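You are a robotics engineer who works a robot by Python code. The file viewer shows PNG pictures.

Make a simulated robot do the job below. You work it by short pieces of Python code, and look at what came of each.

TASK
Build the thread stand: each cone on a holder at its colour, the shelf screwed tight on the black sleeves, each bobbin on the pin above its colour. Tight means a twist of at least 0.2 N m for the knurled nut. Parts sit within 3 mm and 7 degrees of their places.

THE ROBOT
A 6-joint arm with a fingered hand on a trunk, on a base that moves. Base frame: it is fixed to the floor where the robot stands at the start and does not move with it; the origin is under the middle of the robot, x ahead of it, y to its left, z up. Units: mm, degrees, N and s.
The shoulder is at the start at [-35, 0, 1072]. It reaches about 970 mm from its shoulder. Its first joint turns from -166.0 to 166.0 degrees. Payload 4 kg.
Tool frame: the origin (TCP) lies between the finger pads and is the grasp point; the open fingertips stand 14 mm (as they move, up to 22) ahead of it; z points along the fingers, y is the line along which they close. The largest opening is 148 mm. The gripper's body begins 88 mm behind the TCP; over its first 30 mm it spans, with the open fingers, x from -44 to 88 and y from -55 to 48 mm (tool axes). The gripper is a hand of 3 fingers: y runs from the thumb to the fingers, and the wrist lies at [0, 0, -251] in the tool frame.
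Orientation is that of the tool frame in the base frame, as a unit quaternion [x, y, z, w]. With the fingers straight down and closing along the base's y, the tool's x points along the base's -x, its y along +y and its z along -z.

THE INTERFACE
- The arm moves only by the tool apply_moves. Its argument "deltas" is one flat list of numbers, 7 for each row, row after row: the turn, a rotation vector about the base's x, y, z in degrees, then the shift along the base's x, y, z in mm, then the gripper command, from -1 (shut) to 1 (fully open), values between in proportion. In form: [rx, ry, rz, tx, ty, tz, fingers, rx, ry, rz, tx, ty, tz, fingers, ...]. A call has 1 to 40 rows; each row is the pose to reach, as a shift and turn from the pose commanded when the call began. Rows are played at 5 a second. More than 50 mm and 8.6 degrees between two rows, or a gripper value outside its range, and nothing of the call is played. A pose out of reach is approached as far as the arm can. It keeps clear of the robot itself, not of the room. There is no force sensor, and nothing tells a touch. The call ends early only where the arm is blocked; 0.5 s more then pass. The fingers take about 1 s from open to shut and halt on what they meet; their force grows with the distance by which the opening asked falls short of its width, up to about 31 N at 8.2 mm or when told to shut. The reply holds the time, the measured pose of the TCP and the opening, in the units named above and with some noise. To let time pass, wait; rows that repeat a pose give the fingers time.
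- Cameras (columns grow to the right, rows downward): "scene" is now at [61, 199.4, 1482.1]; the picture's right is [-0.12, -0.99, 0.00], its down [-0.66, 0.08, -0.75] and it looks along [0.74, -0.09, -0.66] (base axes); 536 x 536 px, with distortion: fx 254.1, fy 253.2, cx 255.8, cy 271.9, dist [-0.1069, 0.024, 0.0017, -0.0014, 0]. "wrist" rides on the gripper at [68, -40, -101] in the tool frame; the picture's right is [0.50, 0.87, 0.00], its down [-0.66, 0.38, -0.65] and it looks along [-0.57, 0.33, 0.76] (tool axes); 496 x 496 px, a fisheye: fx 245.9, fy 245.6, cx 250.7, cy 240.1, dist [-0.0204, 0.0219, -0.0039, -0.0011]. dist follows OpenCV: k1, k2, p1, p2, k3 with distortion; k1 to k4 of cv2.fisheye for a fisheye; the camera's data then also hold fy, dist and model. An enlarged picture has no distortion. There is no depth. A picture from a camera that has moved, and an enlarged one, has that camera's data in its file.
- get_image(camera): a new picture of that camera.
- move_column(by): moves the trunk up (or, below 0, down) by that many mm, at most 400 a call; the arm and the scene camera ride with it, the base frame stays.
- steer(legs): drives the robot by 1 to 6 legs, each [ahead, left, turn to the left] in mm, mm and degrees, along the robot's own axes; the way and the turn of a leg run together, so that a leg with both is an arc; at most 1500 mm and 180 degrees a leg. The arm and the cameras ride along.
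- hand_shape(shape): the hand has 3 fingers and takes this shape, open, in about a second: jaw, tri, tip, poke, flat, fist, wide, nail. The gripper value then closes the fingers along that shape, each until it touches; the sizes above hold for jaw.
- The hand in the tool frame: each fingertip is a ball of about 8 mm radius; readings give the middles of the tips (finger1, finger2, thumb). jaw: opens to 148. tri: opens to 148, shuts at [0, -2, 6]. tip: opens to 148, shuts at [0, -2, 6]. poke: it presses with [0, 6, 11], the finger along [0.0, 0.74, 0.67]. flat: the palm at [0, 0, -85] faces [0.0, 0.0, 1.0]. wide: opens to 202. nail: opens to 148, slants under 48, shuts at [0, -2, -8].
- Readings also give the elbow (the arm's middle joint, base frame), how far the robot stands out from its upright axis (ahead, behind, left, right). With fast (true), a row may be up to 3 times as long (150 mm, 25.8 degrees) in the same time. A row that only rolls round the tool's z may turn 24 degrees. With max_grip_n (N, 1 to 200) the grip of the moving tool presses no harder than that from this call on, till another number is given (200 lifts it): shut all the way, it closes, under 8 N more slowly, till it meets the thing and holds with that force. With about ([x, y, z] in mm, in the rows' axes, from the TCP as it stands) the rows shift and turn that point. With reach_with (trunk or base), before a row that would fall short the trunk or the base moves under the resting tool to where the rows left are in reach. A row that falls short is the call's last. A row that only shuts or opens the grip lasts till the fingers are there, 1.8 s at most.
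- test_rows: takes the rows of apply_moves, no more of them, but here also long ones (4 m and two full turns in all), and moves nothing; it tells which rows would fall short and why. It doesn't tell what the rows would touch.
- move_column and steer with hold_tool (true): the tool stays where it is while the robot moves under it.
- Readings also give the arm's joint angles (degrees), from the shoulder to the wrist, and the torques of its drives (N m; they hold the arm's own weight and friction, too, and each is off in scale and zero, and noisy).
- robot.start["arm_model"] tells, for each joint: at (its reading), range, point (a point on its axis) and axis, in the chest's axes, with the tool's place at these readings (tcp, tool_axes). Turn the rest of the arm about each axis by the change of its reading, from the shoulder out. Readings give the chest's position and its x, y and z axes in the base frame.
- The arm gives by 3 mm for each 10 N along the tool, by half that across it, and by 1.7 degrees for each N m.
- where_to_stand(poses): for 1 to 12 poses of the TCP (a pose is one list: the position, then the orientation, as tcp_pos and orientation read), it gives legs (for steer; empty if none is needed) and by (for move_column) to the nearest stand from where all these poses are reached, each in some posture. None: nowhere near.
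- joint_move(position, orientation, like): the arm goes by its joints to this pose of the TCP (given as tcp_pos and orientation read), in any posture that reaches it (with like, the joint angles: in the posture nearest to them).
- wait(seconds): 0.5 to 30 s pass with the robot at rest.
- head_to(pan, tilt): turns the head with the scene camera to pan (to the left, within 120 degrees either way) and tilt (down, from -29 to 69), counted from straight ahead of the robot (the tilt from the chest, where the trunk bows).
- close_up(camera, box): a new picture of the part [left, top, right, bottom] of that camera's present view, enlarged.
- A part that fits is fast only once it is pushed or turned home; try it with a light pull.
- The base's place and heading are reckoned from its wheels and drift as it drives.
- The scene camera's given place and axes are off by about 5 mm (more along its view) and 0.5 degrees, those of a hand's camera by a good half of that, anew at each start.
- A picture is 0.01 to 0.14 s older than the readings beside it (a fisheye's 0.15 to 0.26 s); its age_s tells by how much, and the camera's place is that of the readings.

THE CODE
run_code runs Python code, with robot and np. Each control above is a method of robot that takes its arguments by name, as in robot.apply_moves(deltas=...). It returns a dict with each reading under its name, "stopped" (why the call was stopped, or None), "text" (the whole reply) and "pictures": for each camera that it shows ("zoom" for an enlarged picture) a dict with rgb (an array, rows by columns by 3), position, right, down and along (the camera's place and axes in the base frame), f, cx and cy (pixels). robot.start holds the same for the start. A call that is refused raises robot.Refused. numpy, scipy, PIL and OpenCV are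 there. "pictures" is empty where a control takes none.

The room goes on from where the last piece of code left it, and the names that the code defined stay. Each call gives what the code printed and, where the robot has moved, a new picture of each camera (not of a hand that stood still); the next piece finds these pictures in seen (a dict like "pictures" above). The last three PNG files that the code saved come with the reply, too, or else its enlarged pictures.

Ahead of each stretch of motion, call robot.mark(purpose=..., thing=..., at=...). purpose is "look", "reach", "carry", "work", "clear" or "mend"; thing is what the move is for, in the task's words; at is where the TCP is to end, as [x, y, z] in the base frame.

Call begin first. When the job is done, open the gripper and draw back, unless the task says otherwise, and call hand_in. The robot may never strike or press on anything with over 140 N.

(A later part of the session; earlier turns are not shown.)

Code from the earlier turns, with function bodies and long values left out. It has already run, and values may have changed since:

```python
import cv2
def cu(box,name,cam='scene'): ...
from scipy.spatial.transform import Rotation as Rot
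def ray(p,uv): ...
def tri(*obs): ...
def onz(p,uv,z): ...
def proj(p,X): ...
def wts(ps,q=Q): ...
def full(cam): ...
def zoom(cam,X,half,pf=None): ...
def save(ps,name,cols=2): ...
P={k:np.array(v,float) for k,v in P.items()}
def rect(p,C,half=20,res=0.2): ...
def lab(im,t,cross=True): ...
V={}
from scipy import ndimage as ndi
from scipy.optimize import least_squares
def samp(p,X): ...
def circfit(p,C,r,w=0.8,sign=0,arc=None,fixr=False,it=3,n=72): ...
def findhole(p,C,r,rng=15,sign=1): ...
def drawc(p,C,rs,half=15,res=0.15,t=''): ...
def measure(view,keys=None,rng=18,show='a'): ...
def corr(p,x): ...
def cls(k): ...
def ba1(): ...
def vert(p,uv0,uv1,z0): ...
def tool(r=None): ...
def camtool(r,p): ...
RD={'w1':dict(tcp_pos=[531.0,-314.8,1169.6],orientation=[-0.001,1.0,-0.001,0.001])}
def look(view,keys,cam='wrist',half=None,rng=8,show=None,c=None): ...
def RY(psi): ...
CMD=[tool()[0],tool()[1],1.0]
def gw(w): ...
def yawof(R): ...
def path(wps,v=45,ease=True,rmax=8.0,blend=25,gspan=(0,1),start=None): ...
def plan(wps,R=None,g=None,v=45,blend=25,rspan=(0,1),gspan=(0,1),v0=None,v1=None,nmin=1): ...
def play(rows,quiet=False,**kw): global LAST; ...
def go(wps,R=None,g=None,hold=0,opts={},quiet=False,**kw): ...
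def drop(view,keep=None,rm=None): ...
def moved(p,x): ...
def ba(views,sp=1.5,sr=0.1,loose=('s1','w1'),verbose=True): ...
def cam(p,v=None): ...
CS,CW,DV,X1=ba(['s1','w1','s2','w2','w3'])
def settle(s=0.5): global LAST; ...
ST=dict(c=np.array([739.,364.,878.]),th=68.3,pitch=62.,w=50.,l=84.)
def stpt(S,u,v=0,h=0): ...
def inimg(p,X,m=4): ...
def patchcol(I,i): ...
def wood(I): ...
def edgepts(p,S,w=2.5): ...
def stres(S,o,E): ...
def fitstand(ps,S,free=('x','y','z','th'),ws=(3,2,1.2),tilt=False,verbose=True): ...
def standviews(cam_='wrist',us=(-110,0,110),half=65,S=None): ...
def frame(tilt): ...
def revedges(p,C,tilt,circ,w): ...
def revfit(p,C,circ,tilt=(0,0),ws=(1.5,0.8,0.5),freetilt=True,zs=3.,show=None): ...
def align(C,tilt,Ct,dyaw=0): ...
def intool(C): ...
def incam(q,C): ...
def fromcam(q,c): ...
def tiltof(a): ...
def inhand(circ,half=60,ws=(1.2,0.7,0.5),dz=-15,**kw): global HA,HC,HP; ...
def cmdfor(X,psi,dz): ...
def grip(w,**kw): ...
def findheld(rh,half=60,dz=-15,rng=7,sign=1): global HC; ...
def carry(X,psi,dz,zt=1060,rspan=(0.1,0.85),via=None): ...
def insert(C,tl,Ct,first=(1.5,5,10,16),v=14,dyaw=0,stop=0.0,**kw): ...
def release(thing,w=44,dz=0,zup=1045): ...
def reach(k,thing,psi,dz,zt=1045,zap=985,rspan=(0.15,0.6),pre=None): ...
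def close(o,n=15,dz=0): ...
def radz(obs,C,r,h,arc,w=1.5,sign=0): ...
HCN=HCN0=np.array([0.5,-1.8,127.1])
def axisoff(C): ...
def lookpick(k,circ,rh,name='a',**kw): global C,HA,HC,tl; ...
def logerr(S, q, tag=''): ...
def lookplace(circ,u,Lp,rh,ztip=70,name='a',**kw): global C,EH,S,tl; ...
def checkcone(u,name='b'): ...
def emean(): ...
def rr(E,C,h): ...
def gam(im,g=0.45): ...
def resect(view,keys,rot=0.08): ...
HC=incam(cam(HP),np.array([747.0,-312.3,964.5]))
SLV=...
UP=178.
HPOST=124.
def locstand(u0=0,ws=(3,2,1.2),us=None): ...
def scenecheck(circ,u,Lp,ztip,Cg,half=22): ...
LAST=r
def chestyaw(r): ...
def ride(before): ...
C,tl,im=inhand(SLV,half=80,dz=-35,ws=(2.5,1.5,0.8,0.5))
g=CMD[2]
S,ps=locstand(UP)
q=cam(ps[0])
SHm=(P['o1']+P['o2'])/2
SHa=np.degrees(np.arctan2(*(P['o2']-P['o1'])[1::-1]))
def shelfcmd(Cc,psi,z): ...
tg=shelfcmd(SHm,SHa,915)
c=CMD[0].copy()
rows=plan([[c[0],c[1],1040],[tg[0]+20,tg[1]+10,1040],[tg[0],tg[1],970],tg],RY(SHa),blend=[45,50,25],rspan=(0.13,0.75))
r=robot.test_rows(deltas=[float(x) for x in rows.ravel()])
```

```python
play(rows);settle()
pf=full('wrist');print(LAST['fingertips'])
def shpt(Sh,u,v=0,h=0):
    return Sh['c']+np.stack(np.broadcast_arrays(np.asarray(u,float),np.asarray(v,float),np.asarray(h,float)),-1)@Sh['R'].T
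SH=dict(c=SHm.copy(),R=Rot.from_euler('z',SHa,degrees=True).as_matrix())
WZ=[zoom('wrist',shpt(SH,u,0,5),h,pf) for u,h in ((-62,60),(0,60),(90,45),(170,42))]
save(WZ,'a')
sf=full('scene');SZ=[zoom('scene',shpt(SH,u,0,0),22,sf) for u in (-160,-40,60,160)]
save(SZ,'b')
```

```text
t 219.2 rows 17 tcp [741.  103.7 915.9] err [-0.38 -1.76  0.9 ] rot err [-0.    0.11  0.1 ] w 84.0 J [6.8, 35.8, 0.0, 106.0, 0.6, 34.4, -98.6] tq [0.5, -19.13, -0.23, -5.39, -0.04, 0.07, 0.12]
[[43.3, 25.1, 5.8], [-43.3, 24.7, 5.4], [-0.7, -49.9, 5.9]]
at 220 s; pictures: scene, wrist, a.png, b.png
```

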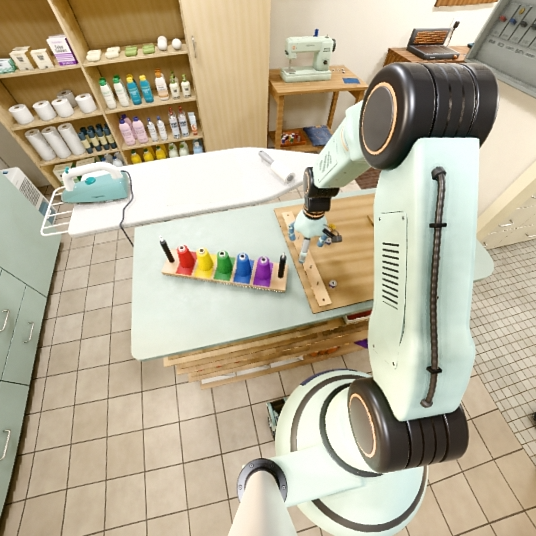

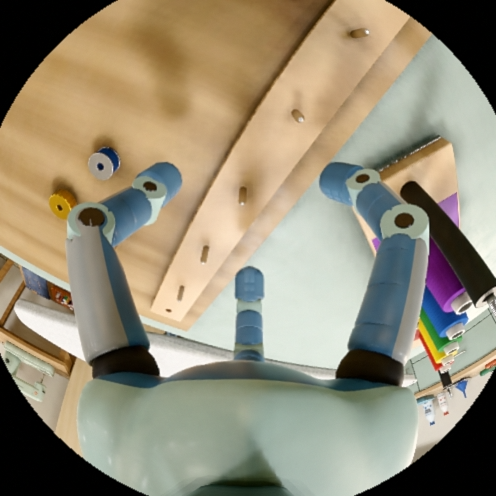

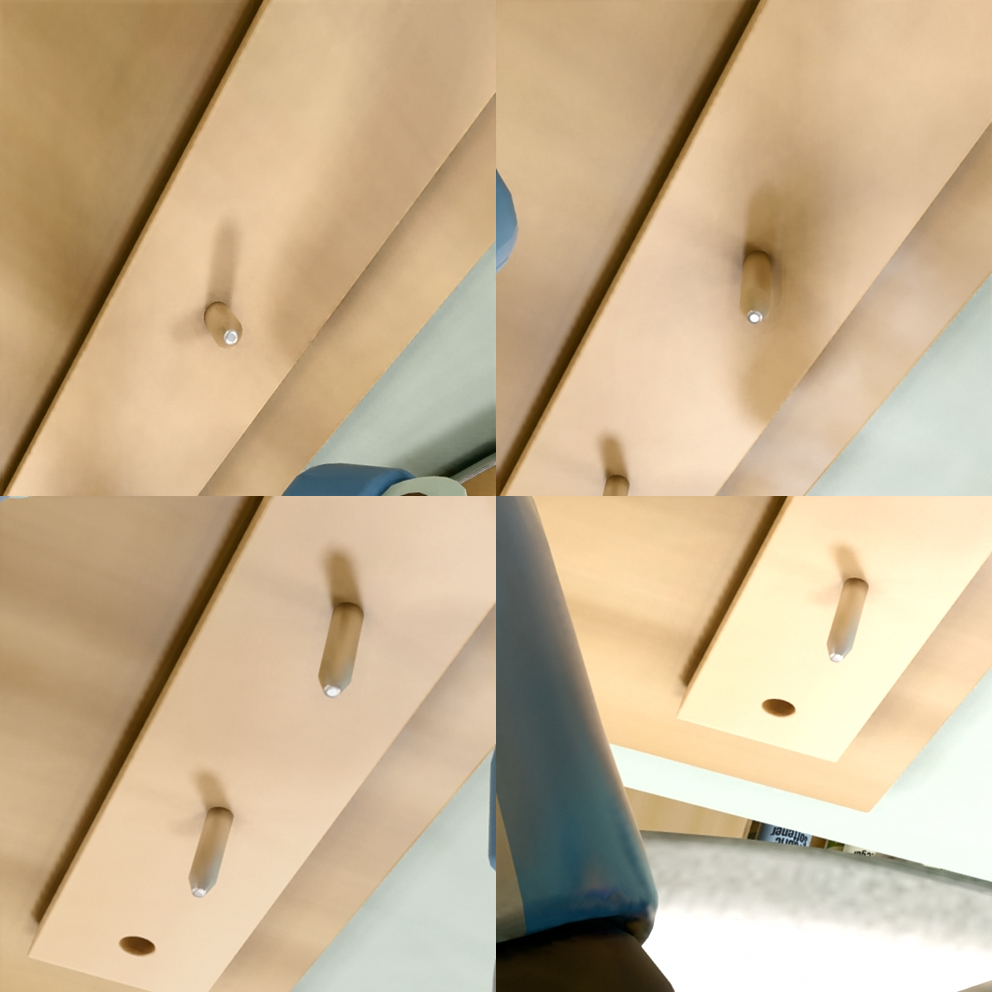

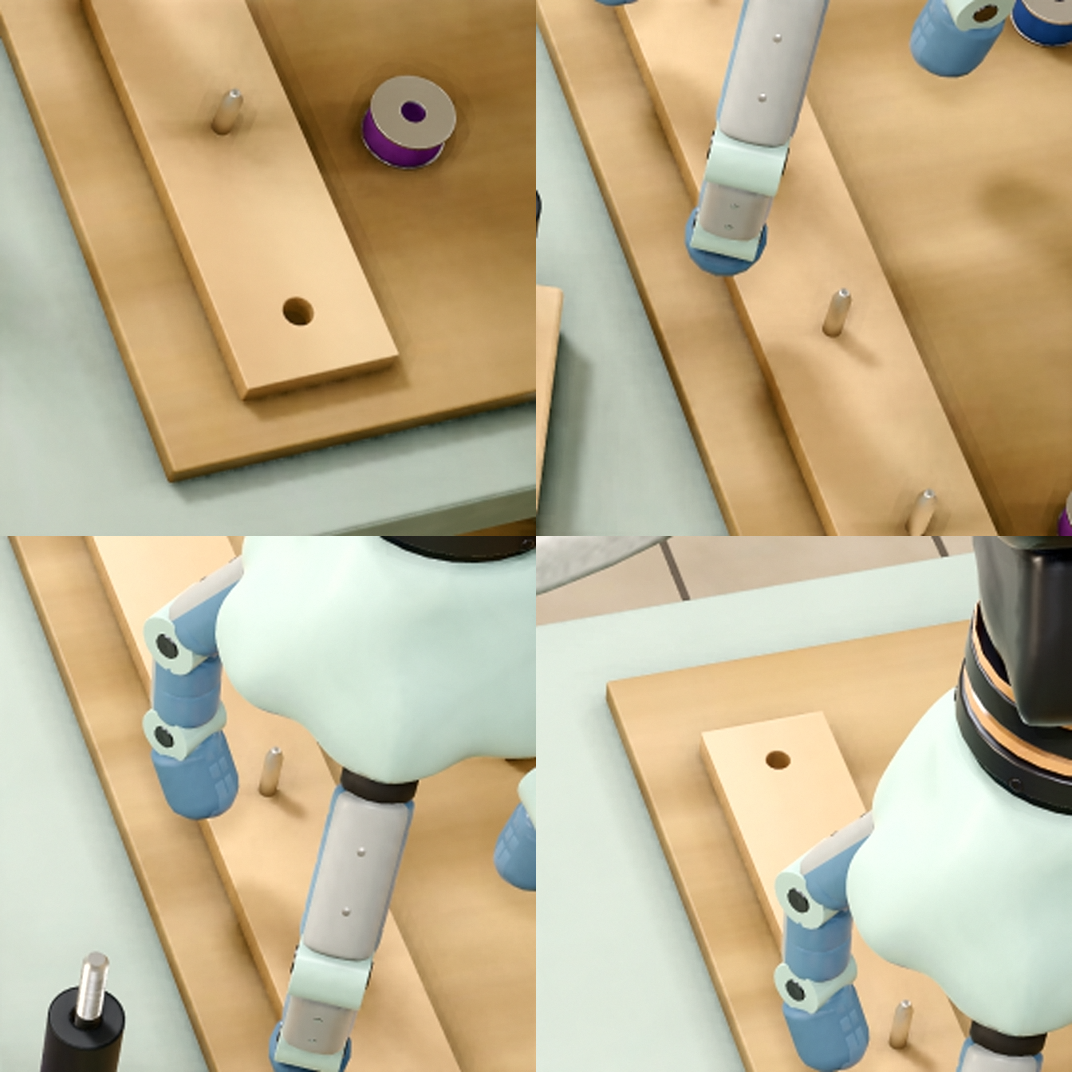

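```python
look('w8',['o2','n1','bB','bP'],show='a',rng=6)
look('s4',['o1','o2','n1','bP','bG'],'scene',show='b',rng=6)
DV['w8']=resect('w8',['o2','n1','bB']);DV['s4']=resect('s4',['o1','o2','bP'])
wz=[cam(p,'w8') for p in WZ];sz=[cam(p,'s4') for p in SZ]
def inshelf(X,Sh=None): Sh=Sh or SH;return (X-Sh['c'])@Sh['R']
print('pin-62',*[inshelf(x) if i==0 else x for i,x in enumerate(tri((wz[0],(231,337)),(sz[1],(845-536,292))))])
print('pin62',*[inshelf(x) if i==0 else x for i,x in enumerate(tri((wz[2],(333,691-496)),(sz[2],(277,750-536))))])
print('pin124',*[inshelf(x) if i==0 else x for i,x in enumerate(tri((wz[2],(200,893-496)),(sz[3],(907-536,1004-536))))])
print('corners',inshelf(onz(sz[0],(247,389),874.45)),inshelf(onz(sz[0],(398,355),874.45)),inshelf(onz(sz[3],(702-536,732-536),874.45)),inshelf(onz(sz[3],(822-536,712-536),874.45)))
print('wrist corners',inshelf(onz(wz[3],(678-496,718-496),874.45)),inshelf(onz(wz[3],(836-496,762-496),874.45)))
print('thick',vert(sz[0],(247,389),(245,400),874.45),vert(wz[3],(678-496,718-496),(687-496,687-496),874.45))
print('tray corner',inshelf(onz(sz[0],(172,473),866.5)),inshelf(onz(sz[3],(608-536,682-536),866.5)))
t,R=tool();ims=[]
for f in LAST['fingertips']:
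    X=t+R.apply(f)
    for p in (cam(zoom('wrist',X,41),'w8'),cam(zoom('scene',X,20),'s4')):
        im=p['rgb'].copy();uv=proj(p,X);d=(X-p['position'])@p['along'];cv2.circle(im,tuple(int(round(a)) for a in uv),int(p['f']*8/d),(255,0,0),1);ims.append(cv2.resize(im,(400,400)))
save([ims[i] for i in (0,2,4,1,3,5)],'c',3)
print('cam true - tcp (tool axes)',R.inv().apply(wz[0]['position']-t))
```

```text
w8 [-1.67 -2.12 -0.3   0.   -0.   -0.  ] [[0.1, -0.0, 0.1], [-0.0, 0.2, -0.1], [-0.1, -0.2, 0.0]]
s4 [ 0.21 -0.64 -0.05 -0.   -0.   -0.01] [[0.1, 0.0, 0.0], [-0.0, -0.1, 0.0], [-0.1, 0.0, -0.0]]
pin-62 [-61.96  -0.16  18.47] [0.24 0.24]
pin62 [60.54 -0.   18.94] [0.04 0.04]
pin124 [54.33 -1.61 47.46] [15.9 15.9]
corners [-194.2    19.79   -0.  ] [-194.36  -19.63   -0.  ] [193.88  19.31  -0.  ] [193.27 -19.57  -0.  ]
wrist corners [193.98 -19.04  -0.  ] [193.98  19.93  -0.  ]
thick (array([551.19, 114.12, 874.45]), array([550.66, 113.56, 868.74])) (array([940.26,  85.51, 874.45]), array([940.31,  84.88, 866.21]))
tray corner [-207.88   42.68   -7.95] [229.51  39.23  -7.95]
cam true - tcp (tool axes) [  68.51  -40.13 -103.48]
at 220 s; pictures: a.png, b.png, c.png
```

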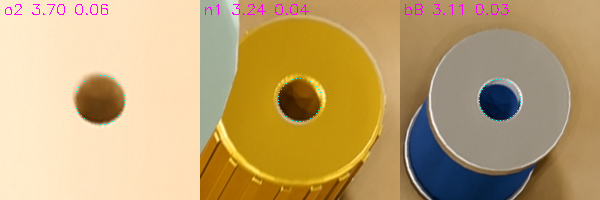

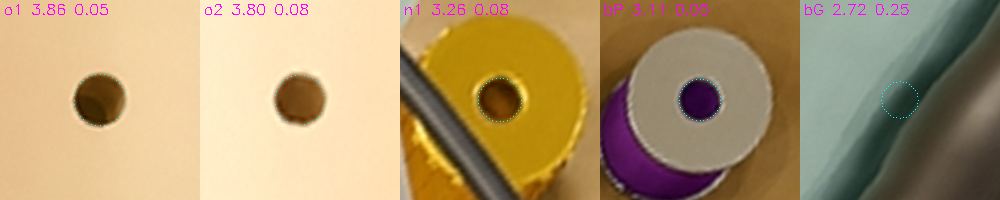

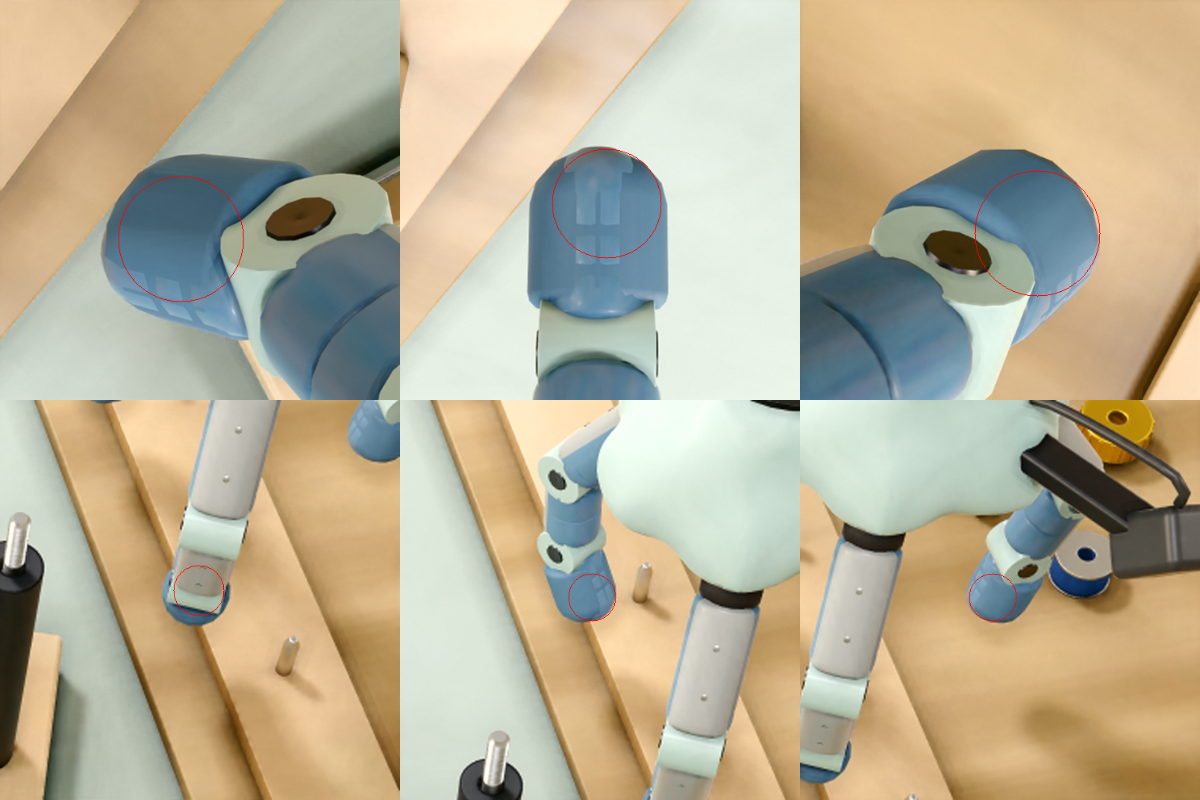

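```python
A=fromcam(wz[0],HCN0);t,R=tool();rel=R.inv().apply(SH['c']-A);print('shelf centre from grasp axis (tool)',rel)
d=R.apply([rel[0],rel[1]+9.8,0]);d[2]=-35.0;print(d)
go([CMD[0]+d],v=14);settle();print(LAST['fingertips'],LAST['joint torques'])
look('w9',['o2','n1','bB','bP'],show='a',rng=6)
```

```text
shelf centre from grasp axis (tool) [-2.35 -5.5  48.21]
[  2.22   4.36 -35.  ]
t 220.7 rows 3 tcp [745.2 110.2 882.3] err [1.6  0.38 2.3 ] rot err [ 0.   -0.34  0.1 ] w 83.6 J [6.2, 40.1, 0.0, 105.2, 0.9, 30.6, -98.3] tq [0.97, -17.47, -0.12, -3.88, 0.07, -0.08, 0.06]
[[42.9, 24.9, 5.5], [-43.3, 24.7, 5.4], [-0.7, -49.9, 5.9]] [0.44, -16.64, -0.27, -4.16, -0.1, -0.11, 0.08]
at 221 s; pictures: scene, wrist, a.png
```

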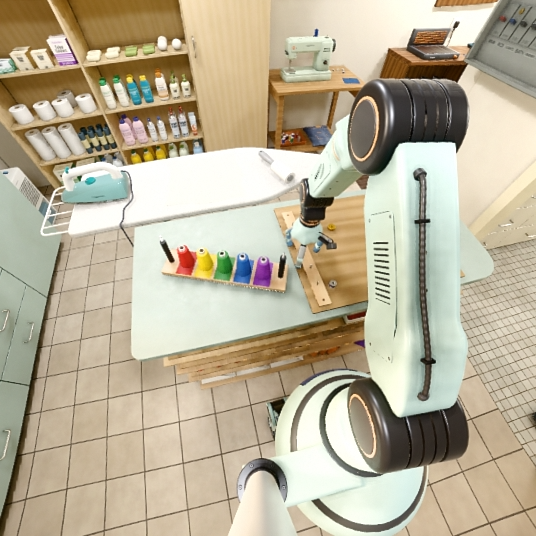

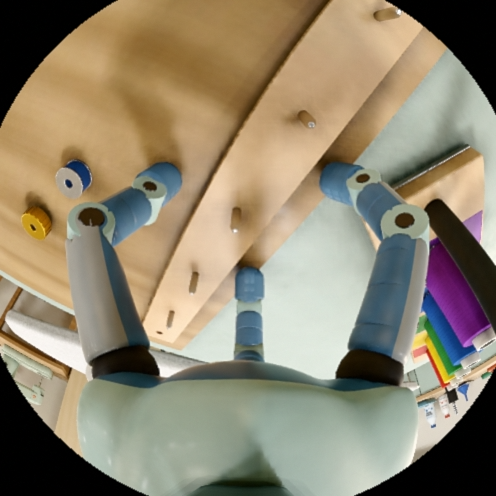

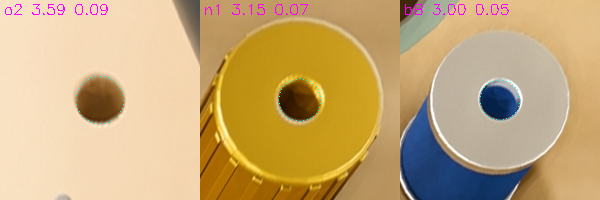

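```python
DV['w9']=resect('w9',['o2','n1','bB']);q=cam(RD['w9']['full'],'w9');t,R=tool()
print('cam z',q['position'][2],'shelf from axis',R.inv().apply(SH['c']-fromcam(q,HCN0)))
r=play([[0,0,0,0,0,0,-1]],max_grip_n=16);settle();print(LAST['fingertips'],LAST['width'],LAST['joint torques'])
pf=full('wrist');t,R=tool()
save([zoom('wrist',t+R.apply(f),41,pf) for f in LAST['fingertips']]+[zoom('scene',t,30)],'a')
```

```text
w9 [-0.55 -2.1   1.55  0.02 -0.02 -0.02] [[0.3, -0.2, 0.5], [-0.1, 0.2, -0.3], [-0.1, -0.1, -0.1]]
cam z 985.9626894503631 shelf from axis [  1.54 -10.42  14.57]
t 222.7 rows 1 tcp [745.7 110.7 882.2] err [2.1  0.88 2.2 ] rot err [0.11 0.   0.1 ] w 63.2 J [6.2, 40.1, 0.0, 105.0, 1.0, 30.9, -98.3] tq [1.21, -17.38, -0.26, -3.35, -0.14, 0.25, 0.06]
[[36.5, 21.0, 5.1], [-29.8, 17.9, 4.7], [0.6, -34.7, 6.1]] 57.5 [1.32, -17.73, -0.08, -4.93, -0.06, -0.13, 0.12]
at 223 s; pictures: scene, wrist, a.png
```

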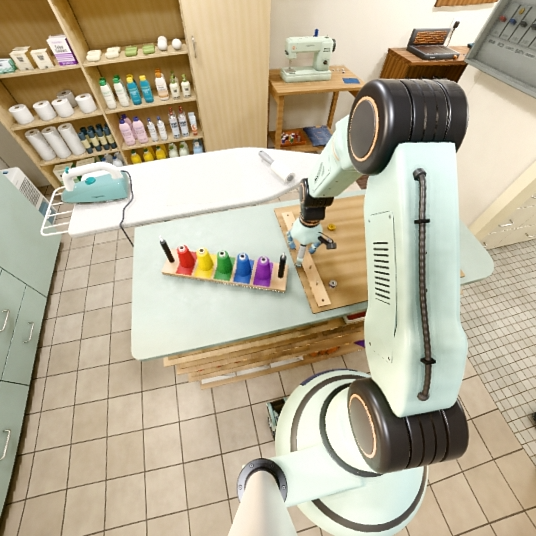

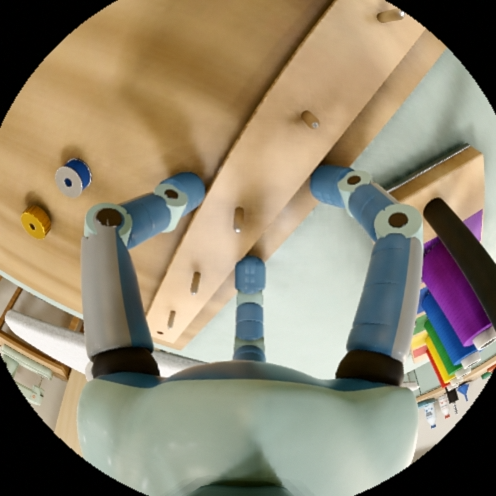

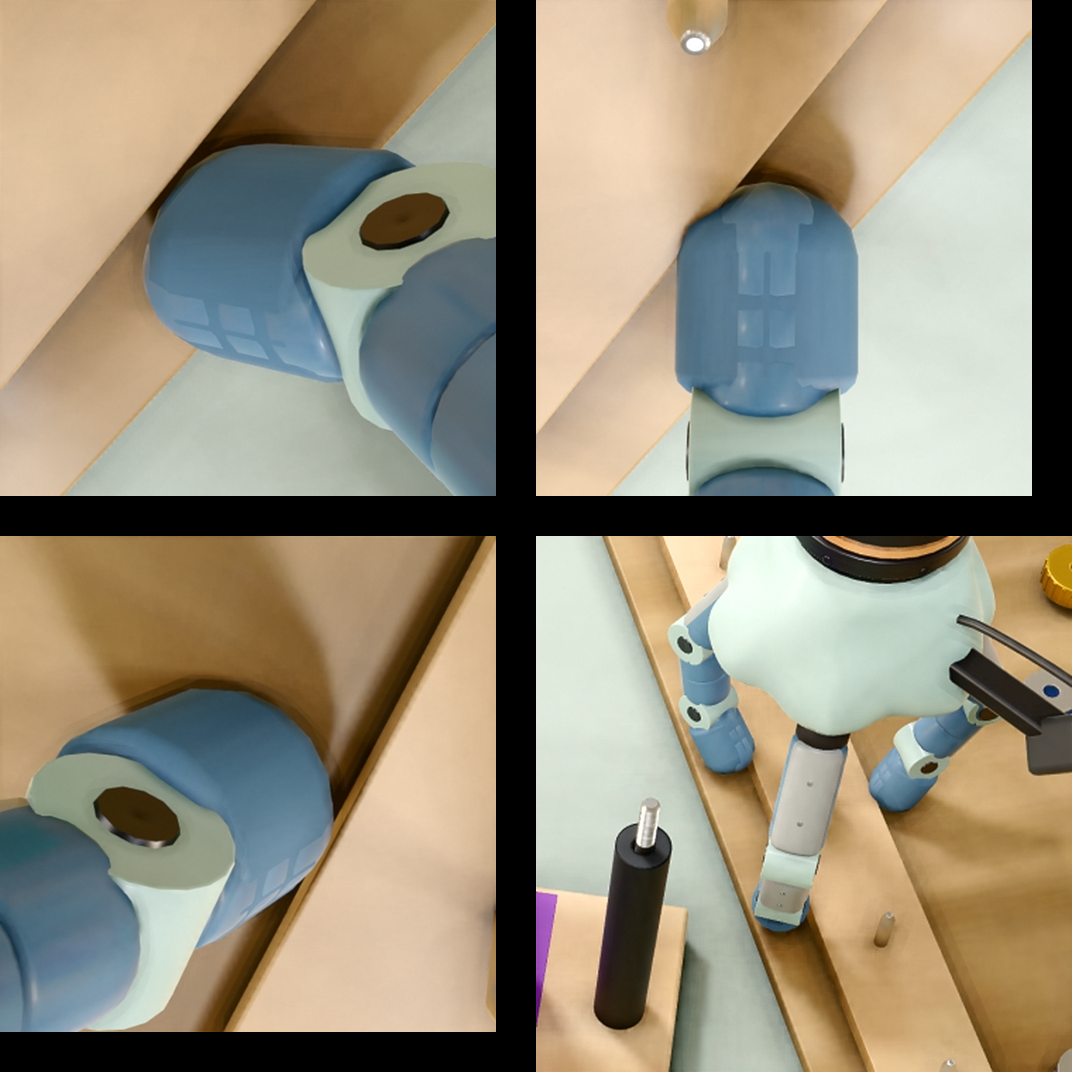

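```python
for i in range(2):
    settle(0.8);print(LAST['fingertips'],LAST['width'],LAST['joint torques'],LAST['tcp_pos'])
pf=full('wrist');t,R=tool()
save([zoom('wrist',t+R.apply(f),41,pf) for f in LAST['fingertips']],'a',3)
```

```text
[[18.4, 16.9, 1.4], [-16.0, 17.1, 2.1], [-0.2, -31.6, 5.7]] 47.3 [0.75, -16.45, -0.05, -3.35, -0.17, -0.2, 0.06] [745.1, 110.7, 884.0]
[[18.6, 17.1, 3.3], [-16.5, 16.5, 2.7], [-0.2, -31.6, 5.7]] 46.7 [1.74, -15.9, -0.18, -3.4, -0.27, -0.15, 0.05] [745.3, 111.1, 884.3]
at 225 s; pictures: scene, wrist, a.png
```

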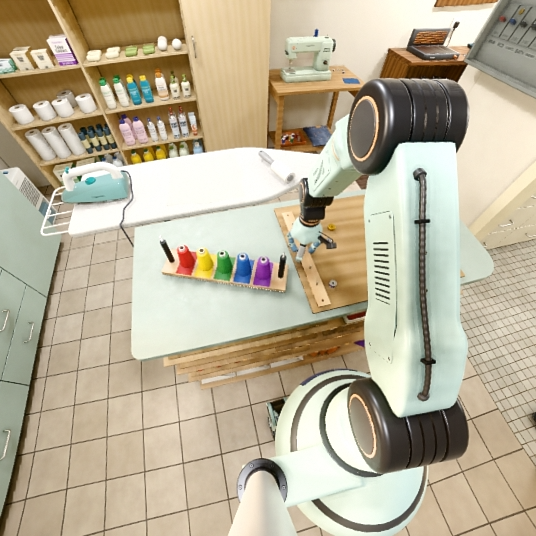

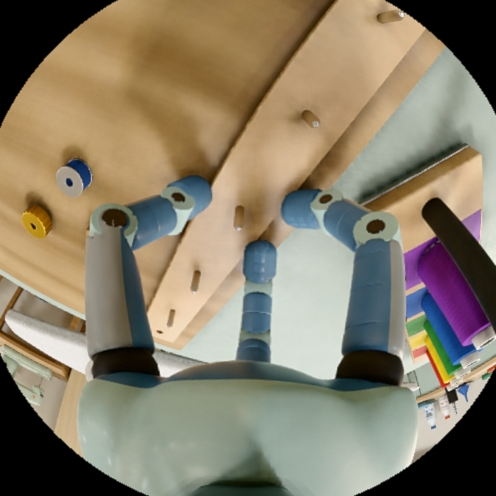

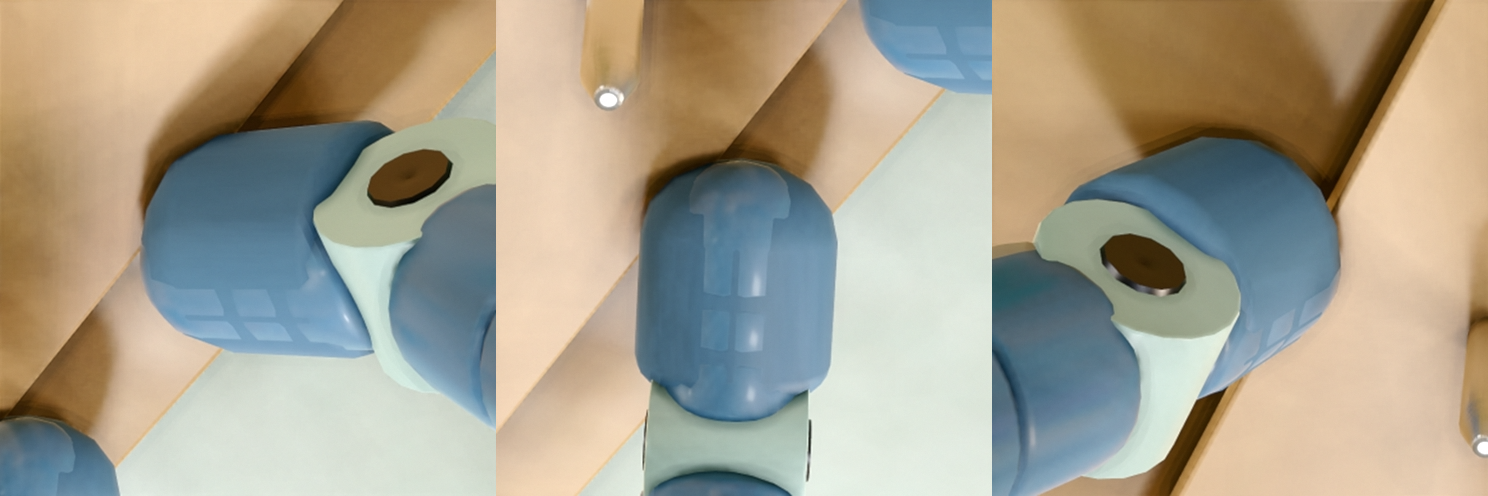

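```python
robot.mark(purpose="mend",thing="shelf",at=[float(CMD[0][0]),float(CMD[0][1]),880.0])
grip(76);settle();print(LAST['fingertips'],LAST['joint torques'],LAST['tcp_pos'])
robot.mark(purpose="reach",thing="shelf",at=[float(CMD[0][0]),float(CMD[0][1]),880.0])
grip(52.5,max_grip_n=14);print(LAST['fingertips'])
for i in range(3):
    settle(0.6);print(LAST['fingertips'],LAST['width'],LAST['joint torques'],LAST['tcp_pos'])
pf=full('wrist');t,R=tool()
save([zoom('wrist',t+R.apply(f),41,pf) for f in LAST['fingertips']],'a',3)
```

```text
t 226.3 rows 1 tcp [745.7 110.  882.9] err [2.1  0.18 2.9 ] rot err [ 0.12 -0.11  0.1 ] w 77.3 J [6.2, 40.1, 0.0, 105.1, 0.9, 30.9, -98.3] tq [1.57, -17.57, -0.26, -4.17, -0.1, 0.0, 0.01]
[[39.8, 23.6, 5.5], [-40.5, 23.0, 5.5], [-0.4, -46.5, 5.4]] [1.62, -16.77, -0.12, -4.3, -0.26, 0.1, 0.1] [745.8, 110.1, 883.0]
t 228.1 rows 1 tcp [745.5 109.8 882.8] err [ 1.9  -0.02  2.8 ] rot err [-0.   0.   0.1] w 52.0 J [6.2, 40.1, 0.0, 105.1, 0.8, 30.9, -98.1] tq [1.36, -17.53, -0.21, -4.02, -0.04, -0.13, 0.03]
[[22.5, 17.4, 2.3], [-22.0, 17.0, 2.7], [-0.3, -34.1, 6.0]]
[[26.0, 18.3, 4.7], [-25.9, 17.0, 3.3], [0.4, -34.1, 5.8]] 53.9 [0.95, -18.69, -0.2, -4.54, -0.15, -0.18, 0.08] [744.8, 110.3, 882.3]
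[[24.9, 17.3, 5.2], [-24.8, 17.3, 4.8], [0.3, -33.6, 5.9]] 50.5 [0.81, -17.49, -0.06, -4.28, -0.1, 0.01, 0.08] [744.0, 110.2, 882.7]
[[29.2, 18.8, 5.3], [-27.9, 17.7, 4.8], [0.3, -33.6, 5.9]] 52.5 [1.11, -17.54, 0.02, -4.15, 0.09, 0.01, -0.01] [744.0, 110.2, 882.8]
at 230 s; pictures: scene, wrist, a.png
```

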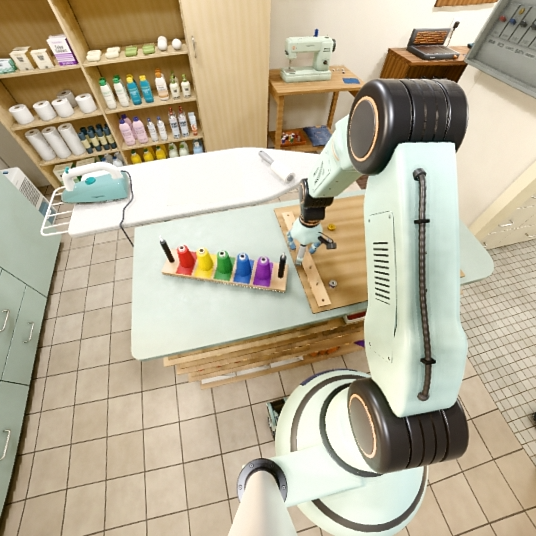

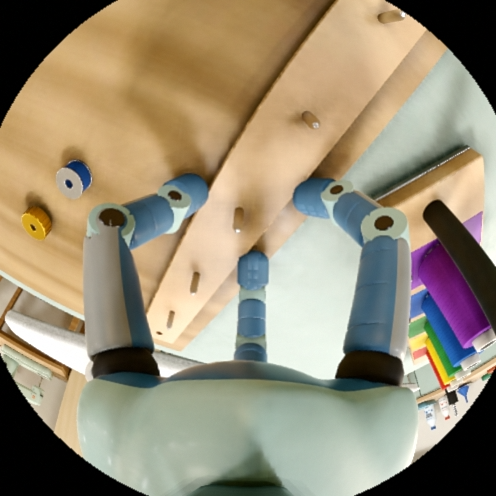

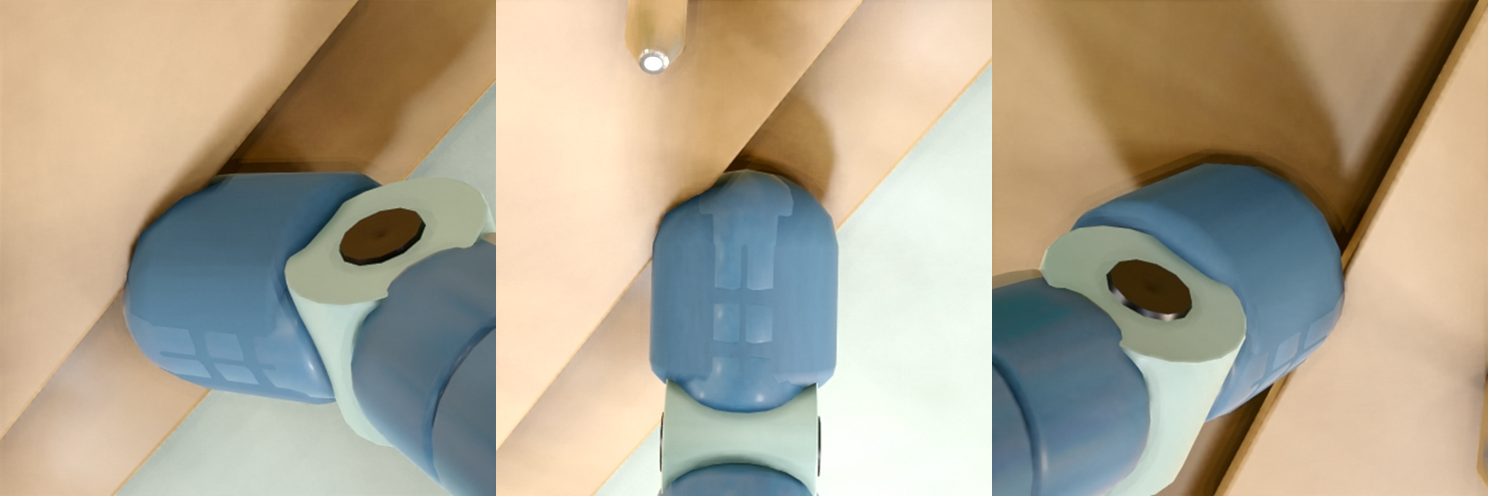

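```python
for i in range(4):
    settle(0.7);print(LAST['fingertips'],LAST['width'],LAST['joint torques'],LAST['tcp_pos'])
```

```text
[[27.0, 17.8, 5.8], [-28.0, 18.4, 4.6], [0.3, -33.6, 5.9]] 52.5 [0.51, -18.1, -0.11, -4.26, -0.09, -0.11, 0.09] [744.0, 110.0, 882.3]
[[29.5, 18.3, 5.6], [-27.8, 18.1, 5.0], [0.3, -33.6, 5.9]] 53.4 [0.97, -17.95, -0.24, -4.02, -0.04, -0.17, 0.08] [744.1, 110.1, 882.7]
[[26.3, 17.4, 4.5], [-26.6, 18.5, 4.9], [0.3, -33.6, 5.9]] 51.5 [0.68, -17.66, -0.09, -4.38, -0.04, -0.03, 0.06] [744.1, 110.0, 882.6]
[[26.3, 17.4, 4.5], [-27.1, 18.3, 4.1], [0.3, -33.6, 5.9]] 53.9 [0.42, -17.83, 0.0, -4.24, -0.01, -0.18, 0.1] [745.3, 110.2, 882.4]
at 233 s; pictures: scene, wrist
```

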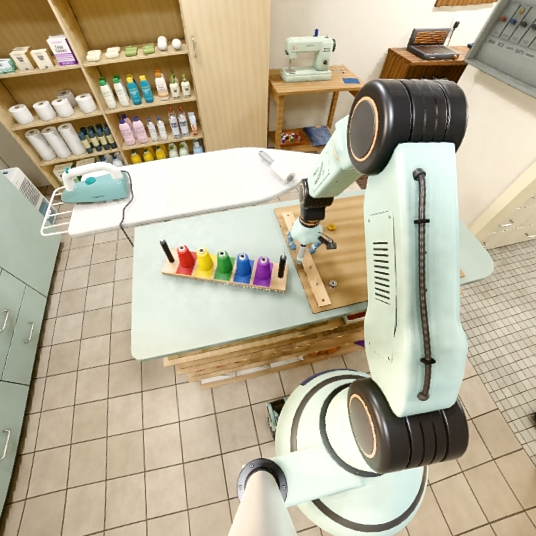

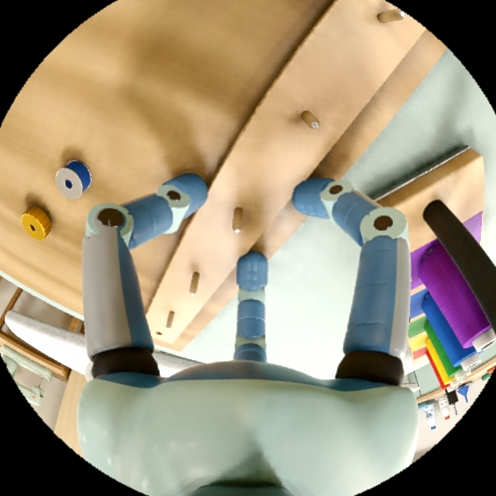

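```python
grip(0,max_grip_n=6);print(LAST['fingertips'])
for i in range(4):
    settle(0.7);print(LAST['fingertips'],LAST['width'],LAST['joint torques'],LAST['tcp_pos'])
pf=full('wrist');t,R=tool()
save([zoom('wrist',t+R.apply(f),41,pf) for f in LAST['fingertips']],'a',3)
```

```text
t 233.1 rows 1 tcp [745.3 110.3 882.5] err [1.7  0.48 2.5 ] rot err [-0.12  0.11  0.1 ] w 52.3 J [6.1, 40.1, 0.0, 105.1, 0.3, 30.8, -97.7] tq [0.86, -18.17, -0.14, -4.24, 0.08, -0.07, 0.03]
[[25.3, 17.7, 4.2], [-24.9, 16.7, 3.8], [0.3, -33.6, 5.9]]
[[24.4, 16.6, 3.6], [-24.9, 16.7, 3.8], [0.3, -33.6, 5.9]] 52.5 [0.82, -17.89, -0.1, -4.47, -0.01, -0.05, 0.03] [745.3, 110.3, 882.5]
[[24.4, 16.6, 3.6], [-24.9, 16.7, 3.8], [0.3, -33.6, 5.9]] 52.5 [0.9, -18.02, -0.21, -4.48, 0.03, -0.05, 0.06] [745.3, 110.3, 882.5]
[[24.4, 16.6, 3.6], [-24.9, 16.7, 3.8], [0.3, -33.6, 5.9]] 52.5 [0.99, -18.03, -0.08, -4.37, -0.02, -0.03, 0.04] [745.3, 110.3, 882.5]
[[24.4, 16.6, 3.6], [-24.9, 16.7, 3.8], [0.3, -33.6, 5.9]] 52.5 [0.74, -17.96, -0.18, -4.41, 0.0, -0.03, 0.03] [745.3, 110.3, 882.5]
at 236 s; pictures: scene, wrist, a.png
```

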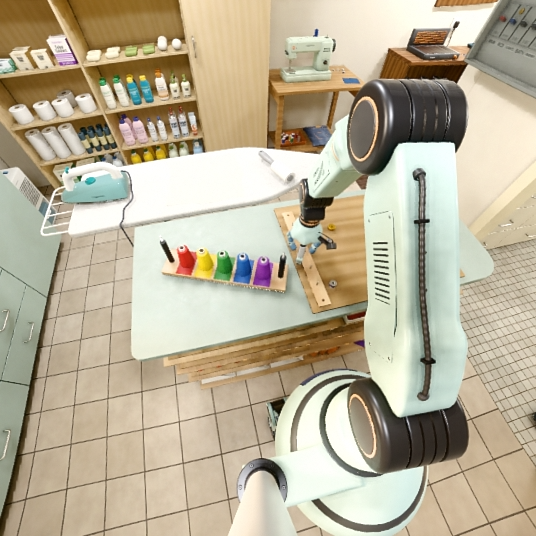

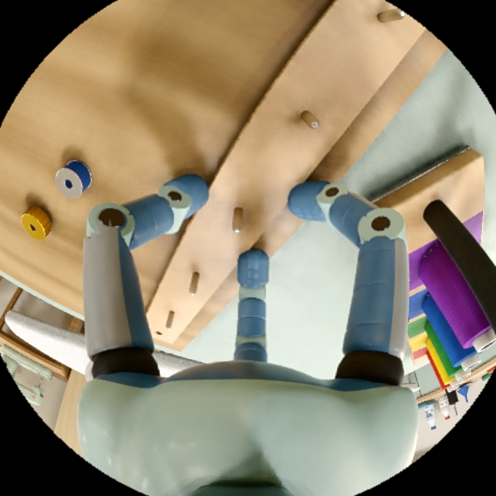

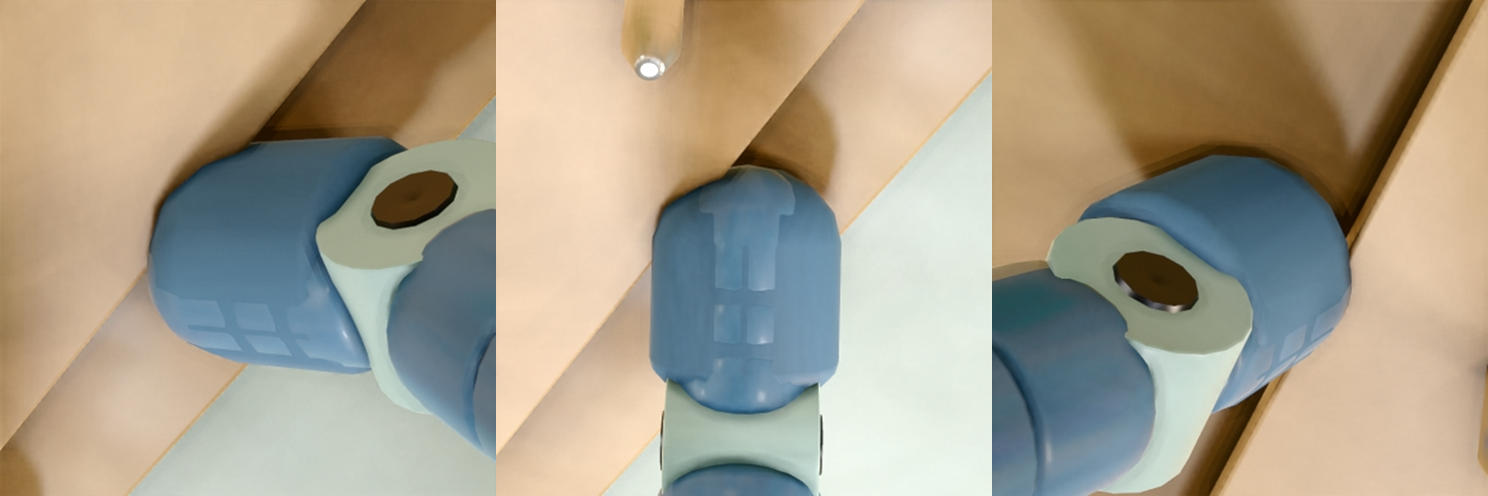

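```python
SD=dict(w=19.85,L=195.,hp=18.,rt=0.95,rp=2.5,rh=3.87)
def shfeat(Sh,o,D=SD):
    """model edge points, outward normals (shelf frame), sign, id"""
    F=[];oc=(o-Sh['c'])@Sh['R']
    for sg in (1,-1):
        for u in np.arange(-190,191,4.): F.append([u,sg*D['w'],0,0,sg,0,0,0 if sg>0 else 1])
        for v in np.arange(-17,18,2.): F.append([sg*D['L'],v,0,sg,0,0,0,2])
        for a in np.radians(np.arange(0,360,12)): F.append([sg*178+D['rh']*np.cos(a),D['rh']*np.sin(a),0,np.cos(a),np.sin(a),0,1,3])
    for u in (-124,-62,0,62,124):
        az=np.arctan2(oc[1],oc[0]-u)
        for a in az+np.radians(np.arange(-60,61,12)): F.append([u+D['rp']*np.cos(a),D['rp']*np.sin(a),0,np.cos(a),np.sin(a),0,1,4])
        for h in (5,7,9,11,13):
            for a in (az+np.pi/2,az-np.pi/2): F.append([u+D['rp']*np.cos(a),D['rp']*np.sin(a),h,np.cos(a),np.sin(a),0,0,5])
    return np.array(F,float)
def isfinger(I): return (I[...,2]>I[...,0]+12)&(I[...,1]>I[...,0])&(I[...,1]<150)
def shedges(p,Sh,w,D=SD):
    F=shfeat(Sh,p['position'],D);s=np.linspace(-w,w,41)
    X=Sh['c']+(F[:,None,:3]+F[:,None,3:6]*s[None,:,None])@Sh['R'].T
    ok=inimg(p,X).all(1);F=F[ok];X=X[ok]
    if not len(F): return np.zeros((0,14))
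    I=samp(p,X);G=ndi.gaussian_filter1d(I,2,axis=1,order=1,mode='nearest')
    g=np.where(F[:,6:7]==0,np.linalg.norm(G,axis=2),G.sum(2)/1.7);out=[]
    inner=np.where((F[:,7]>=3)[:,None]&(F[:,7]!=5)[:,None],I[:,-1],I[:,0])
    good=(inner[:,0]>inner[:,2]+8)|(F[:,7]==5)
    good&=~(isfinger(I[:,0])|isfinger(I[:,-1]))
    for j in np.where(good)[0]:
        k=g[j].argmax()
        if k<2 or k>38 or g[j,k]<0.8*w: continue
        a,b,c=g[j,k-1:k+2];o=0.5*(a-c)/(a-2*b+c-1e-9);E=X[j,k]+o*(X[j,1]-X[j,0]);d=E-p['position']
        out.append(np.concatenate([p['position'],d/np.linalg.norm(d),F[j]]))
    return np.array(out).reshape(-1,14)
def shres(Sh,E):
    o=(E[:,:3]-Sh['c'])@Sh['R'];d=E[:,3:6]@Sh['R'];X=o+d*((E[:,8]-o[:,2])/d[:,2])[:,None]
    r=((X-E[:,6:9])*E[:,9:12]).sum(1)
    tx=np.cross([0,0,1.],E[:,9:12]);m=np.cross(tx,d);m/=np.linalg.norm(m,axis=1)[:,None]
    return r*np.abs((m*E[:,9:12]).sum(1))
def shmove(Sh,x): return dict(c=Sh['c']+x[:3],R=Rot.from_rotvec(np.radians(x[3:6])).as_matrix()@Sh['R'])
def shfit(ps,Sh,ws=(2,1.2,0.7),free=(0,1,2,3,4,5),show=None,D=SD):
    free=list(free)
    for w in ws:
        Es=[shedges(p,Sh,w,D) for p in ps];E=np.vstack(Es)
        def mk(y): x=np.zeros(6);x[free]=y;return shmove(Sh,x)
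        r=least_squares(lambda y:np.concatenate([shres(mk(y),E),y*0.01]),np.zeros(len(free)),loss='cauchy',f_scale=0.08 if w<1.3 else 0.25);Sh=mk(r.x)
    res=r.fun[:len(E)]
    print('shelf',Sh['c'],'yaw,pitch,roll',Rot.from_matrix(Sh['R']).as_euler('ZYX',degrees=True),[(i,int((E[:,13]==i).sum()),round(float(np.median(res[E[:,13]==i])),2),round(float(np.median(np.abs(res[E[:,13]==i]))),2)) for i in range(6) if (E[:,13]==i).any()])
    if show:
        ims=[]
        for p,e in zip(ps,Es):
            im=p['rgb'].copy()
            if len(e):
                for (u,v),rr_ in zip(np.atleast_2d(proj(p,Sh['c']+e[:,6:9]@Sh['R'].T)),shres(Sh,e)): cv2.circle(im,(int(round(u)),int(round(v))),1,(0,200,0) if abs(rr_)<0.15 else (255,0,0),-1)
            ims.append(im)
        save(ims,show)
    return Sh
def shviews(Sh,us=((-62,70),(0,70),(85,45),(165,41))):
    pf=full('wrist');return [zoom('wrist',shpt(Sh,u,0,4),h,pf) for u,h in us]
WZ=shviews(SH);wz=[cam(p,'w9') for p in WZ]
S0=dict(c=SH['c']+[0,2.5,0],R=SH['R'])
S1=shfit(wz,S0,ws=(3,2,1.2,0.7),free=(0,1,2,5));S2=shfit(wz,S1,ws=(1,0.7),show='a')
```

```text
shelf [745.67 101.27 874.9 ] yaw,pitch,roll [1.2 0.  0. ] [(0, 88, -0.01, 0.05), (1, 90, -0.02, 0.03), (2, 24, 0.04, 0.08), (3, 60, -0.07, 0.09), (4, 66, 0.01, 0.05), (5, 55, 0.03, 0.05)]
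shelf [745.69 101.29 874.83] yaw,pitch,roll [ 1.19 -0.02  0.07] [(0, 88, 0.0, 0.04), (1, 89, -0.02, 0.03), (2, 24, -0.0, 0.06), (3, 60, -0.07, 0.08), (4, 66, -0.0, 0.05), (5, 55, 0.03, 0.04)]
at 236 s; pictures: a.png
```

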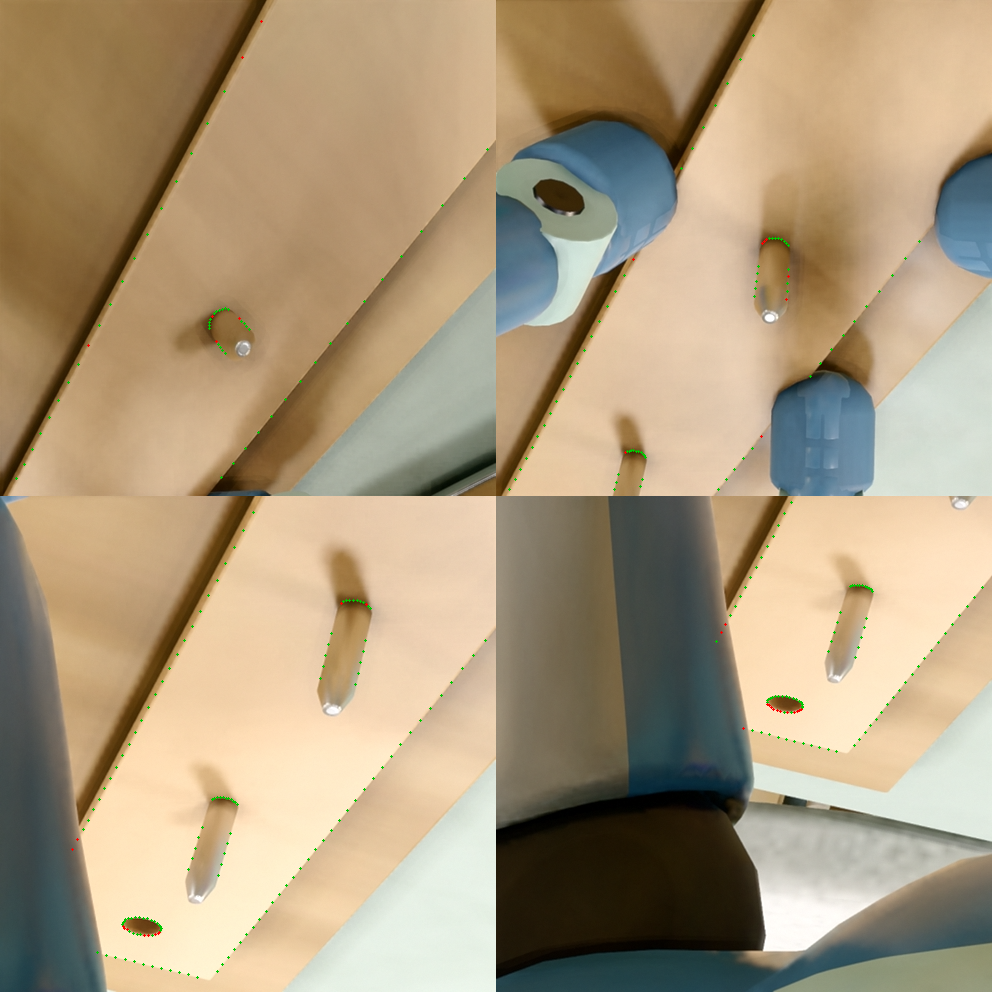

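```python
def camM(q): return np.array([q['right'],q['down'],q['along']])
def sh2cam(Sh,q): return dict(c=camM(q)@(Sh['c']-q['position']),R=camM(q)@Sh['R'])
def cam2sh(Sc,q): return dict(c=q['position']+camM(q).T@Sc['c'],R=camM(q).T@Sc['R'])
SC=sh2cam(S2,wz[0]);SC0=dict(SC)
def shhand(ws=(3,2,1.2,0.7),show='a',guess=None):
    global SC,SHw
    q=cam(full('wrist'));G=guess or cam2sh(SC,q);ps=[cam(p) for p in shviews(G)]
    SHw=shfit(ps,G,ws=ws,show=show);SC=sh2cam(SHw,ps[0]);t,R=tool()
    print('slip in hand (tool axes)',R.inv().apply(camM(q).T@(SC['c']-SC0['c'])),'turn',R.inv().apply(camM(q).T@Rot.from_matrix(SC['R']@SC0['R'].T).as_rotvec(degrees=True)),LAST['fingertips'])
    return SHw
robot.mark(purpose="carry",thing="shelf",at=cmdfor(stpt(ST,0,0,108),68.3,6).tolist())
play([[0,0,0,0,0,z,-1] for z in (2.5,6,10)]);settle()
shhand();save([zoom('scene',shpt(SHw,u),30) for u in (-150,0)],'b')
```

```text
t 236.8 rows 3 tcp [744.9 110.1 890.2] err [1.3  0.28 0.2 ] rot err [-0.    0.11  0.1 ] w 50.4 J [6.2, 39.2, 0.0, 105.2, 0.6, 31.6, -97.9] tq [0.88, -19.53, -0.3, -5.33, -0.05, 0.06, 0.06]
shelf [744.2  100.6  880.49] yaw,pitch,roll [ 1.38  0.25 -3.96] [(0, 93, 0.02, 0.04), (1, 77, 0.01, 0.02), (2, 12, 0.17, 0.17), (4, 36, 0.06, 0.31), (5, 42, -0.01, 0.33)]
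slip in hand (tool axes) [ 0.45 -1.05 -1.08] turn [ 3.96  0.18 -0.18] [[23.8, 16.7, 3.9], [-23.9, 16.6, 3.4], [-0.2, -33.0, 5.4]]
at 237 s; pictures: scene, wrist, a.png, b.png
```

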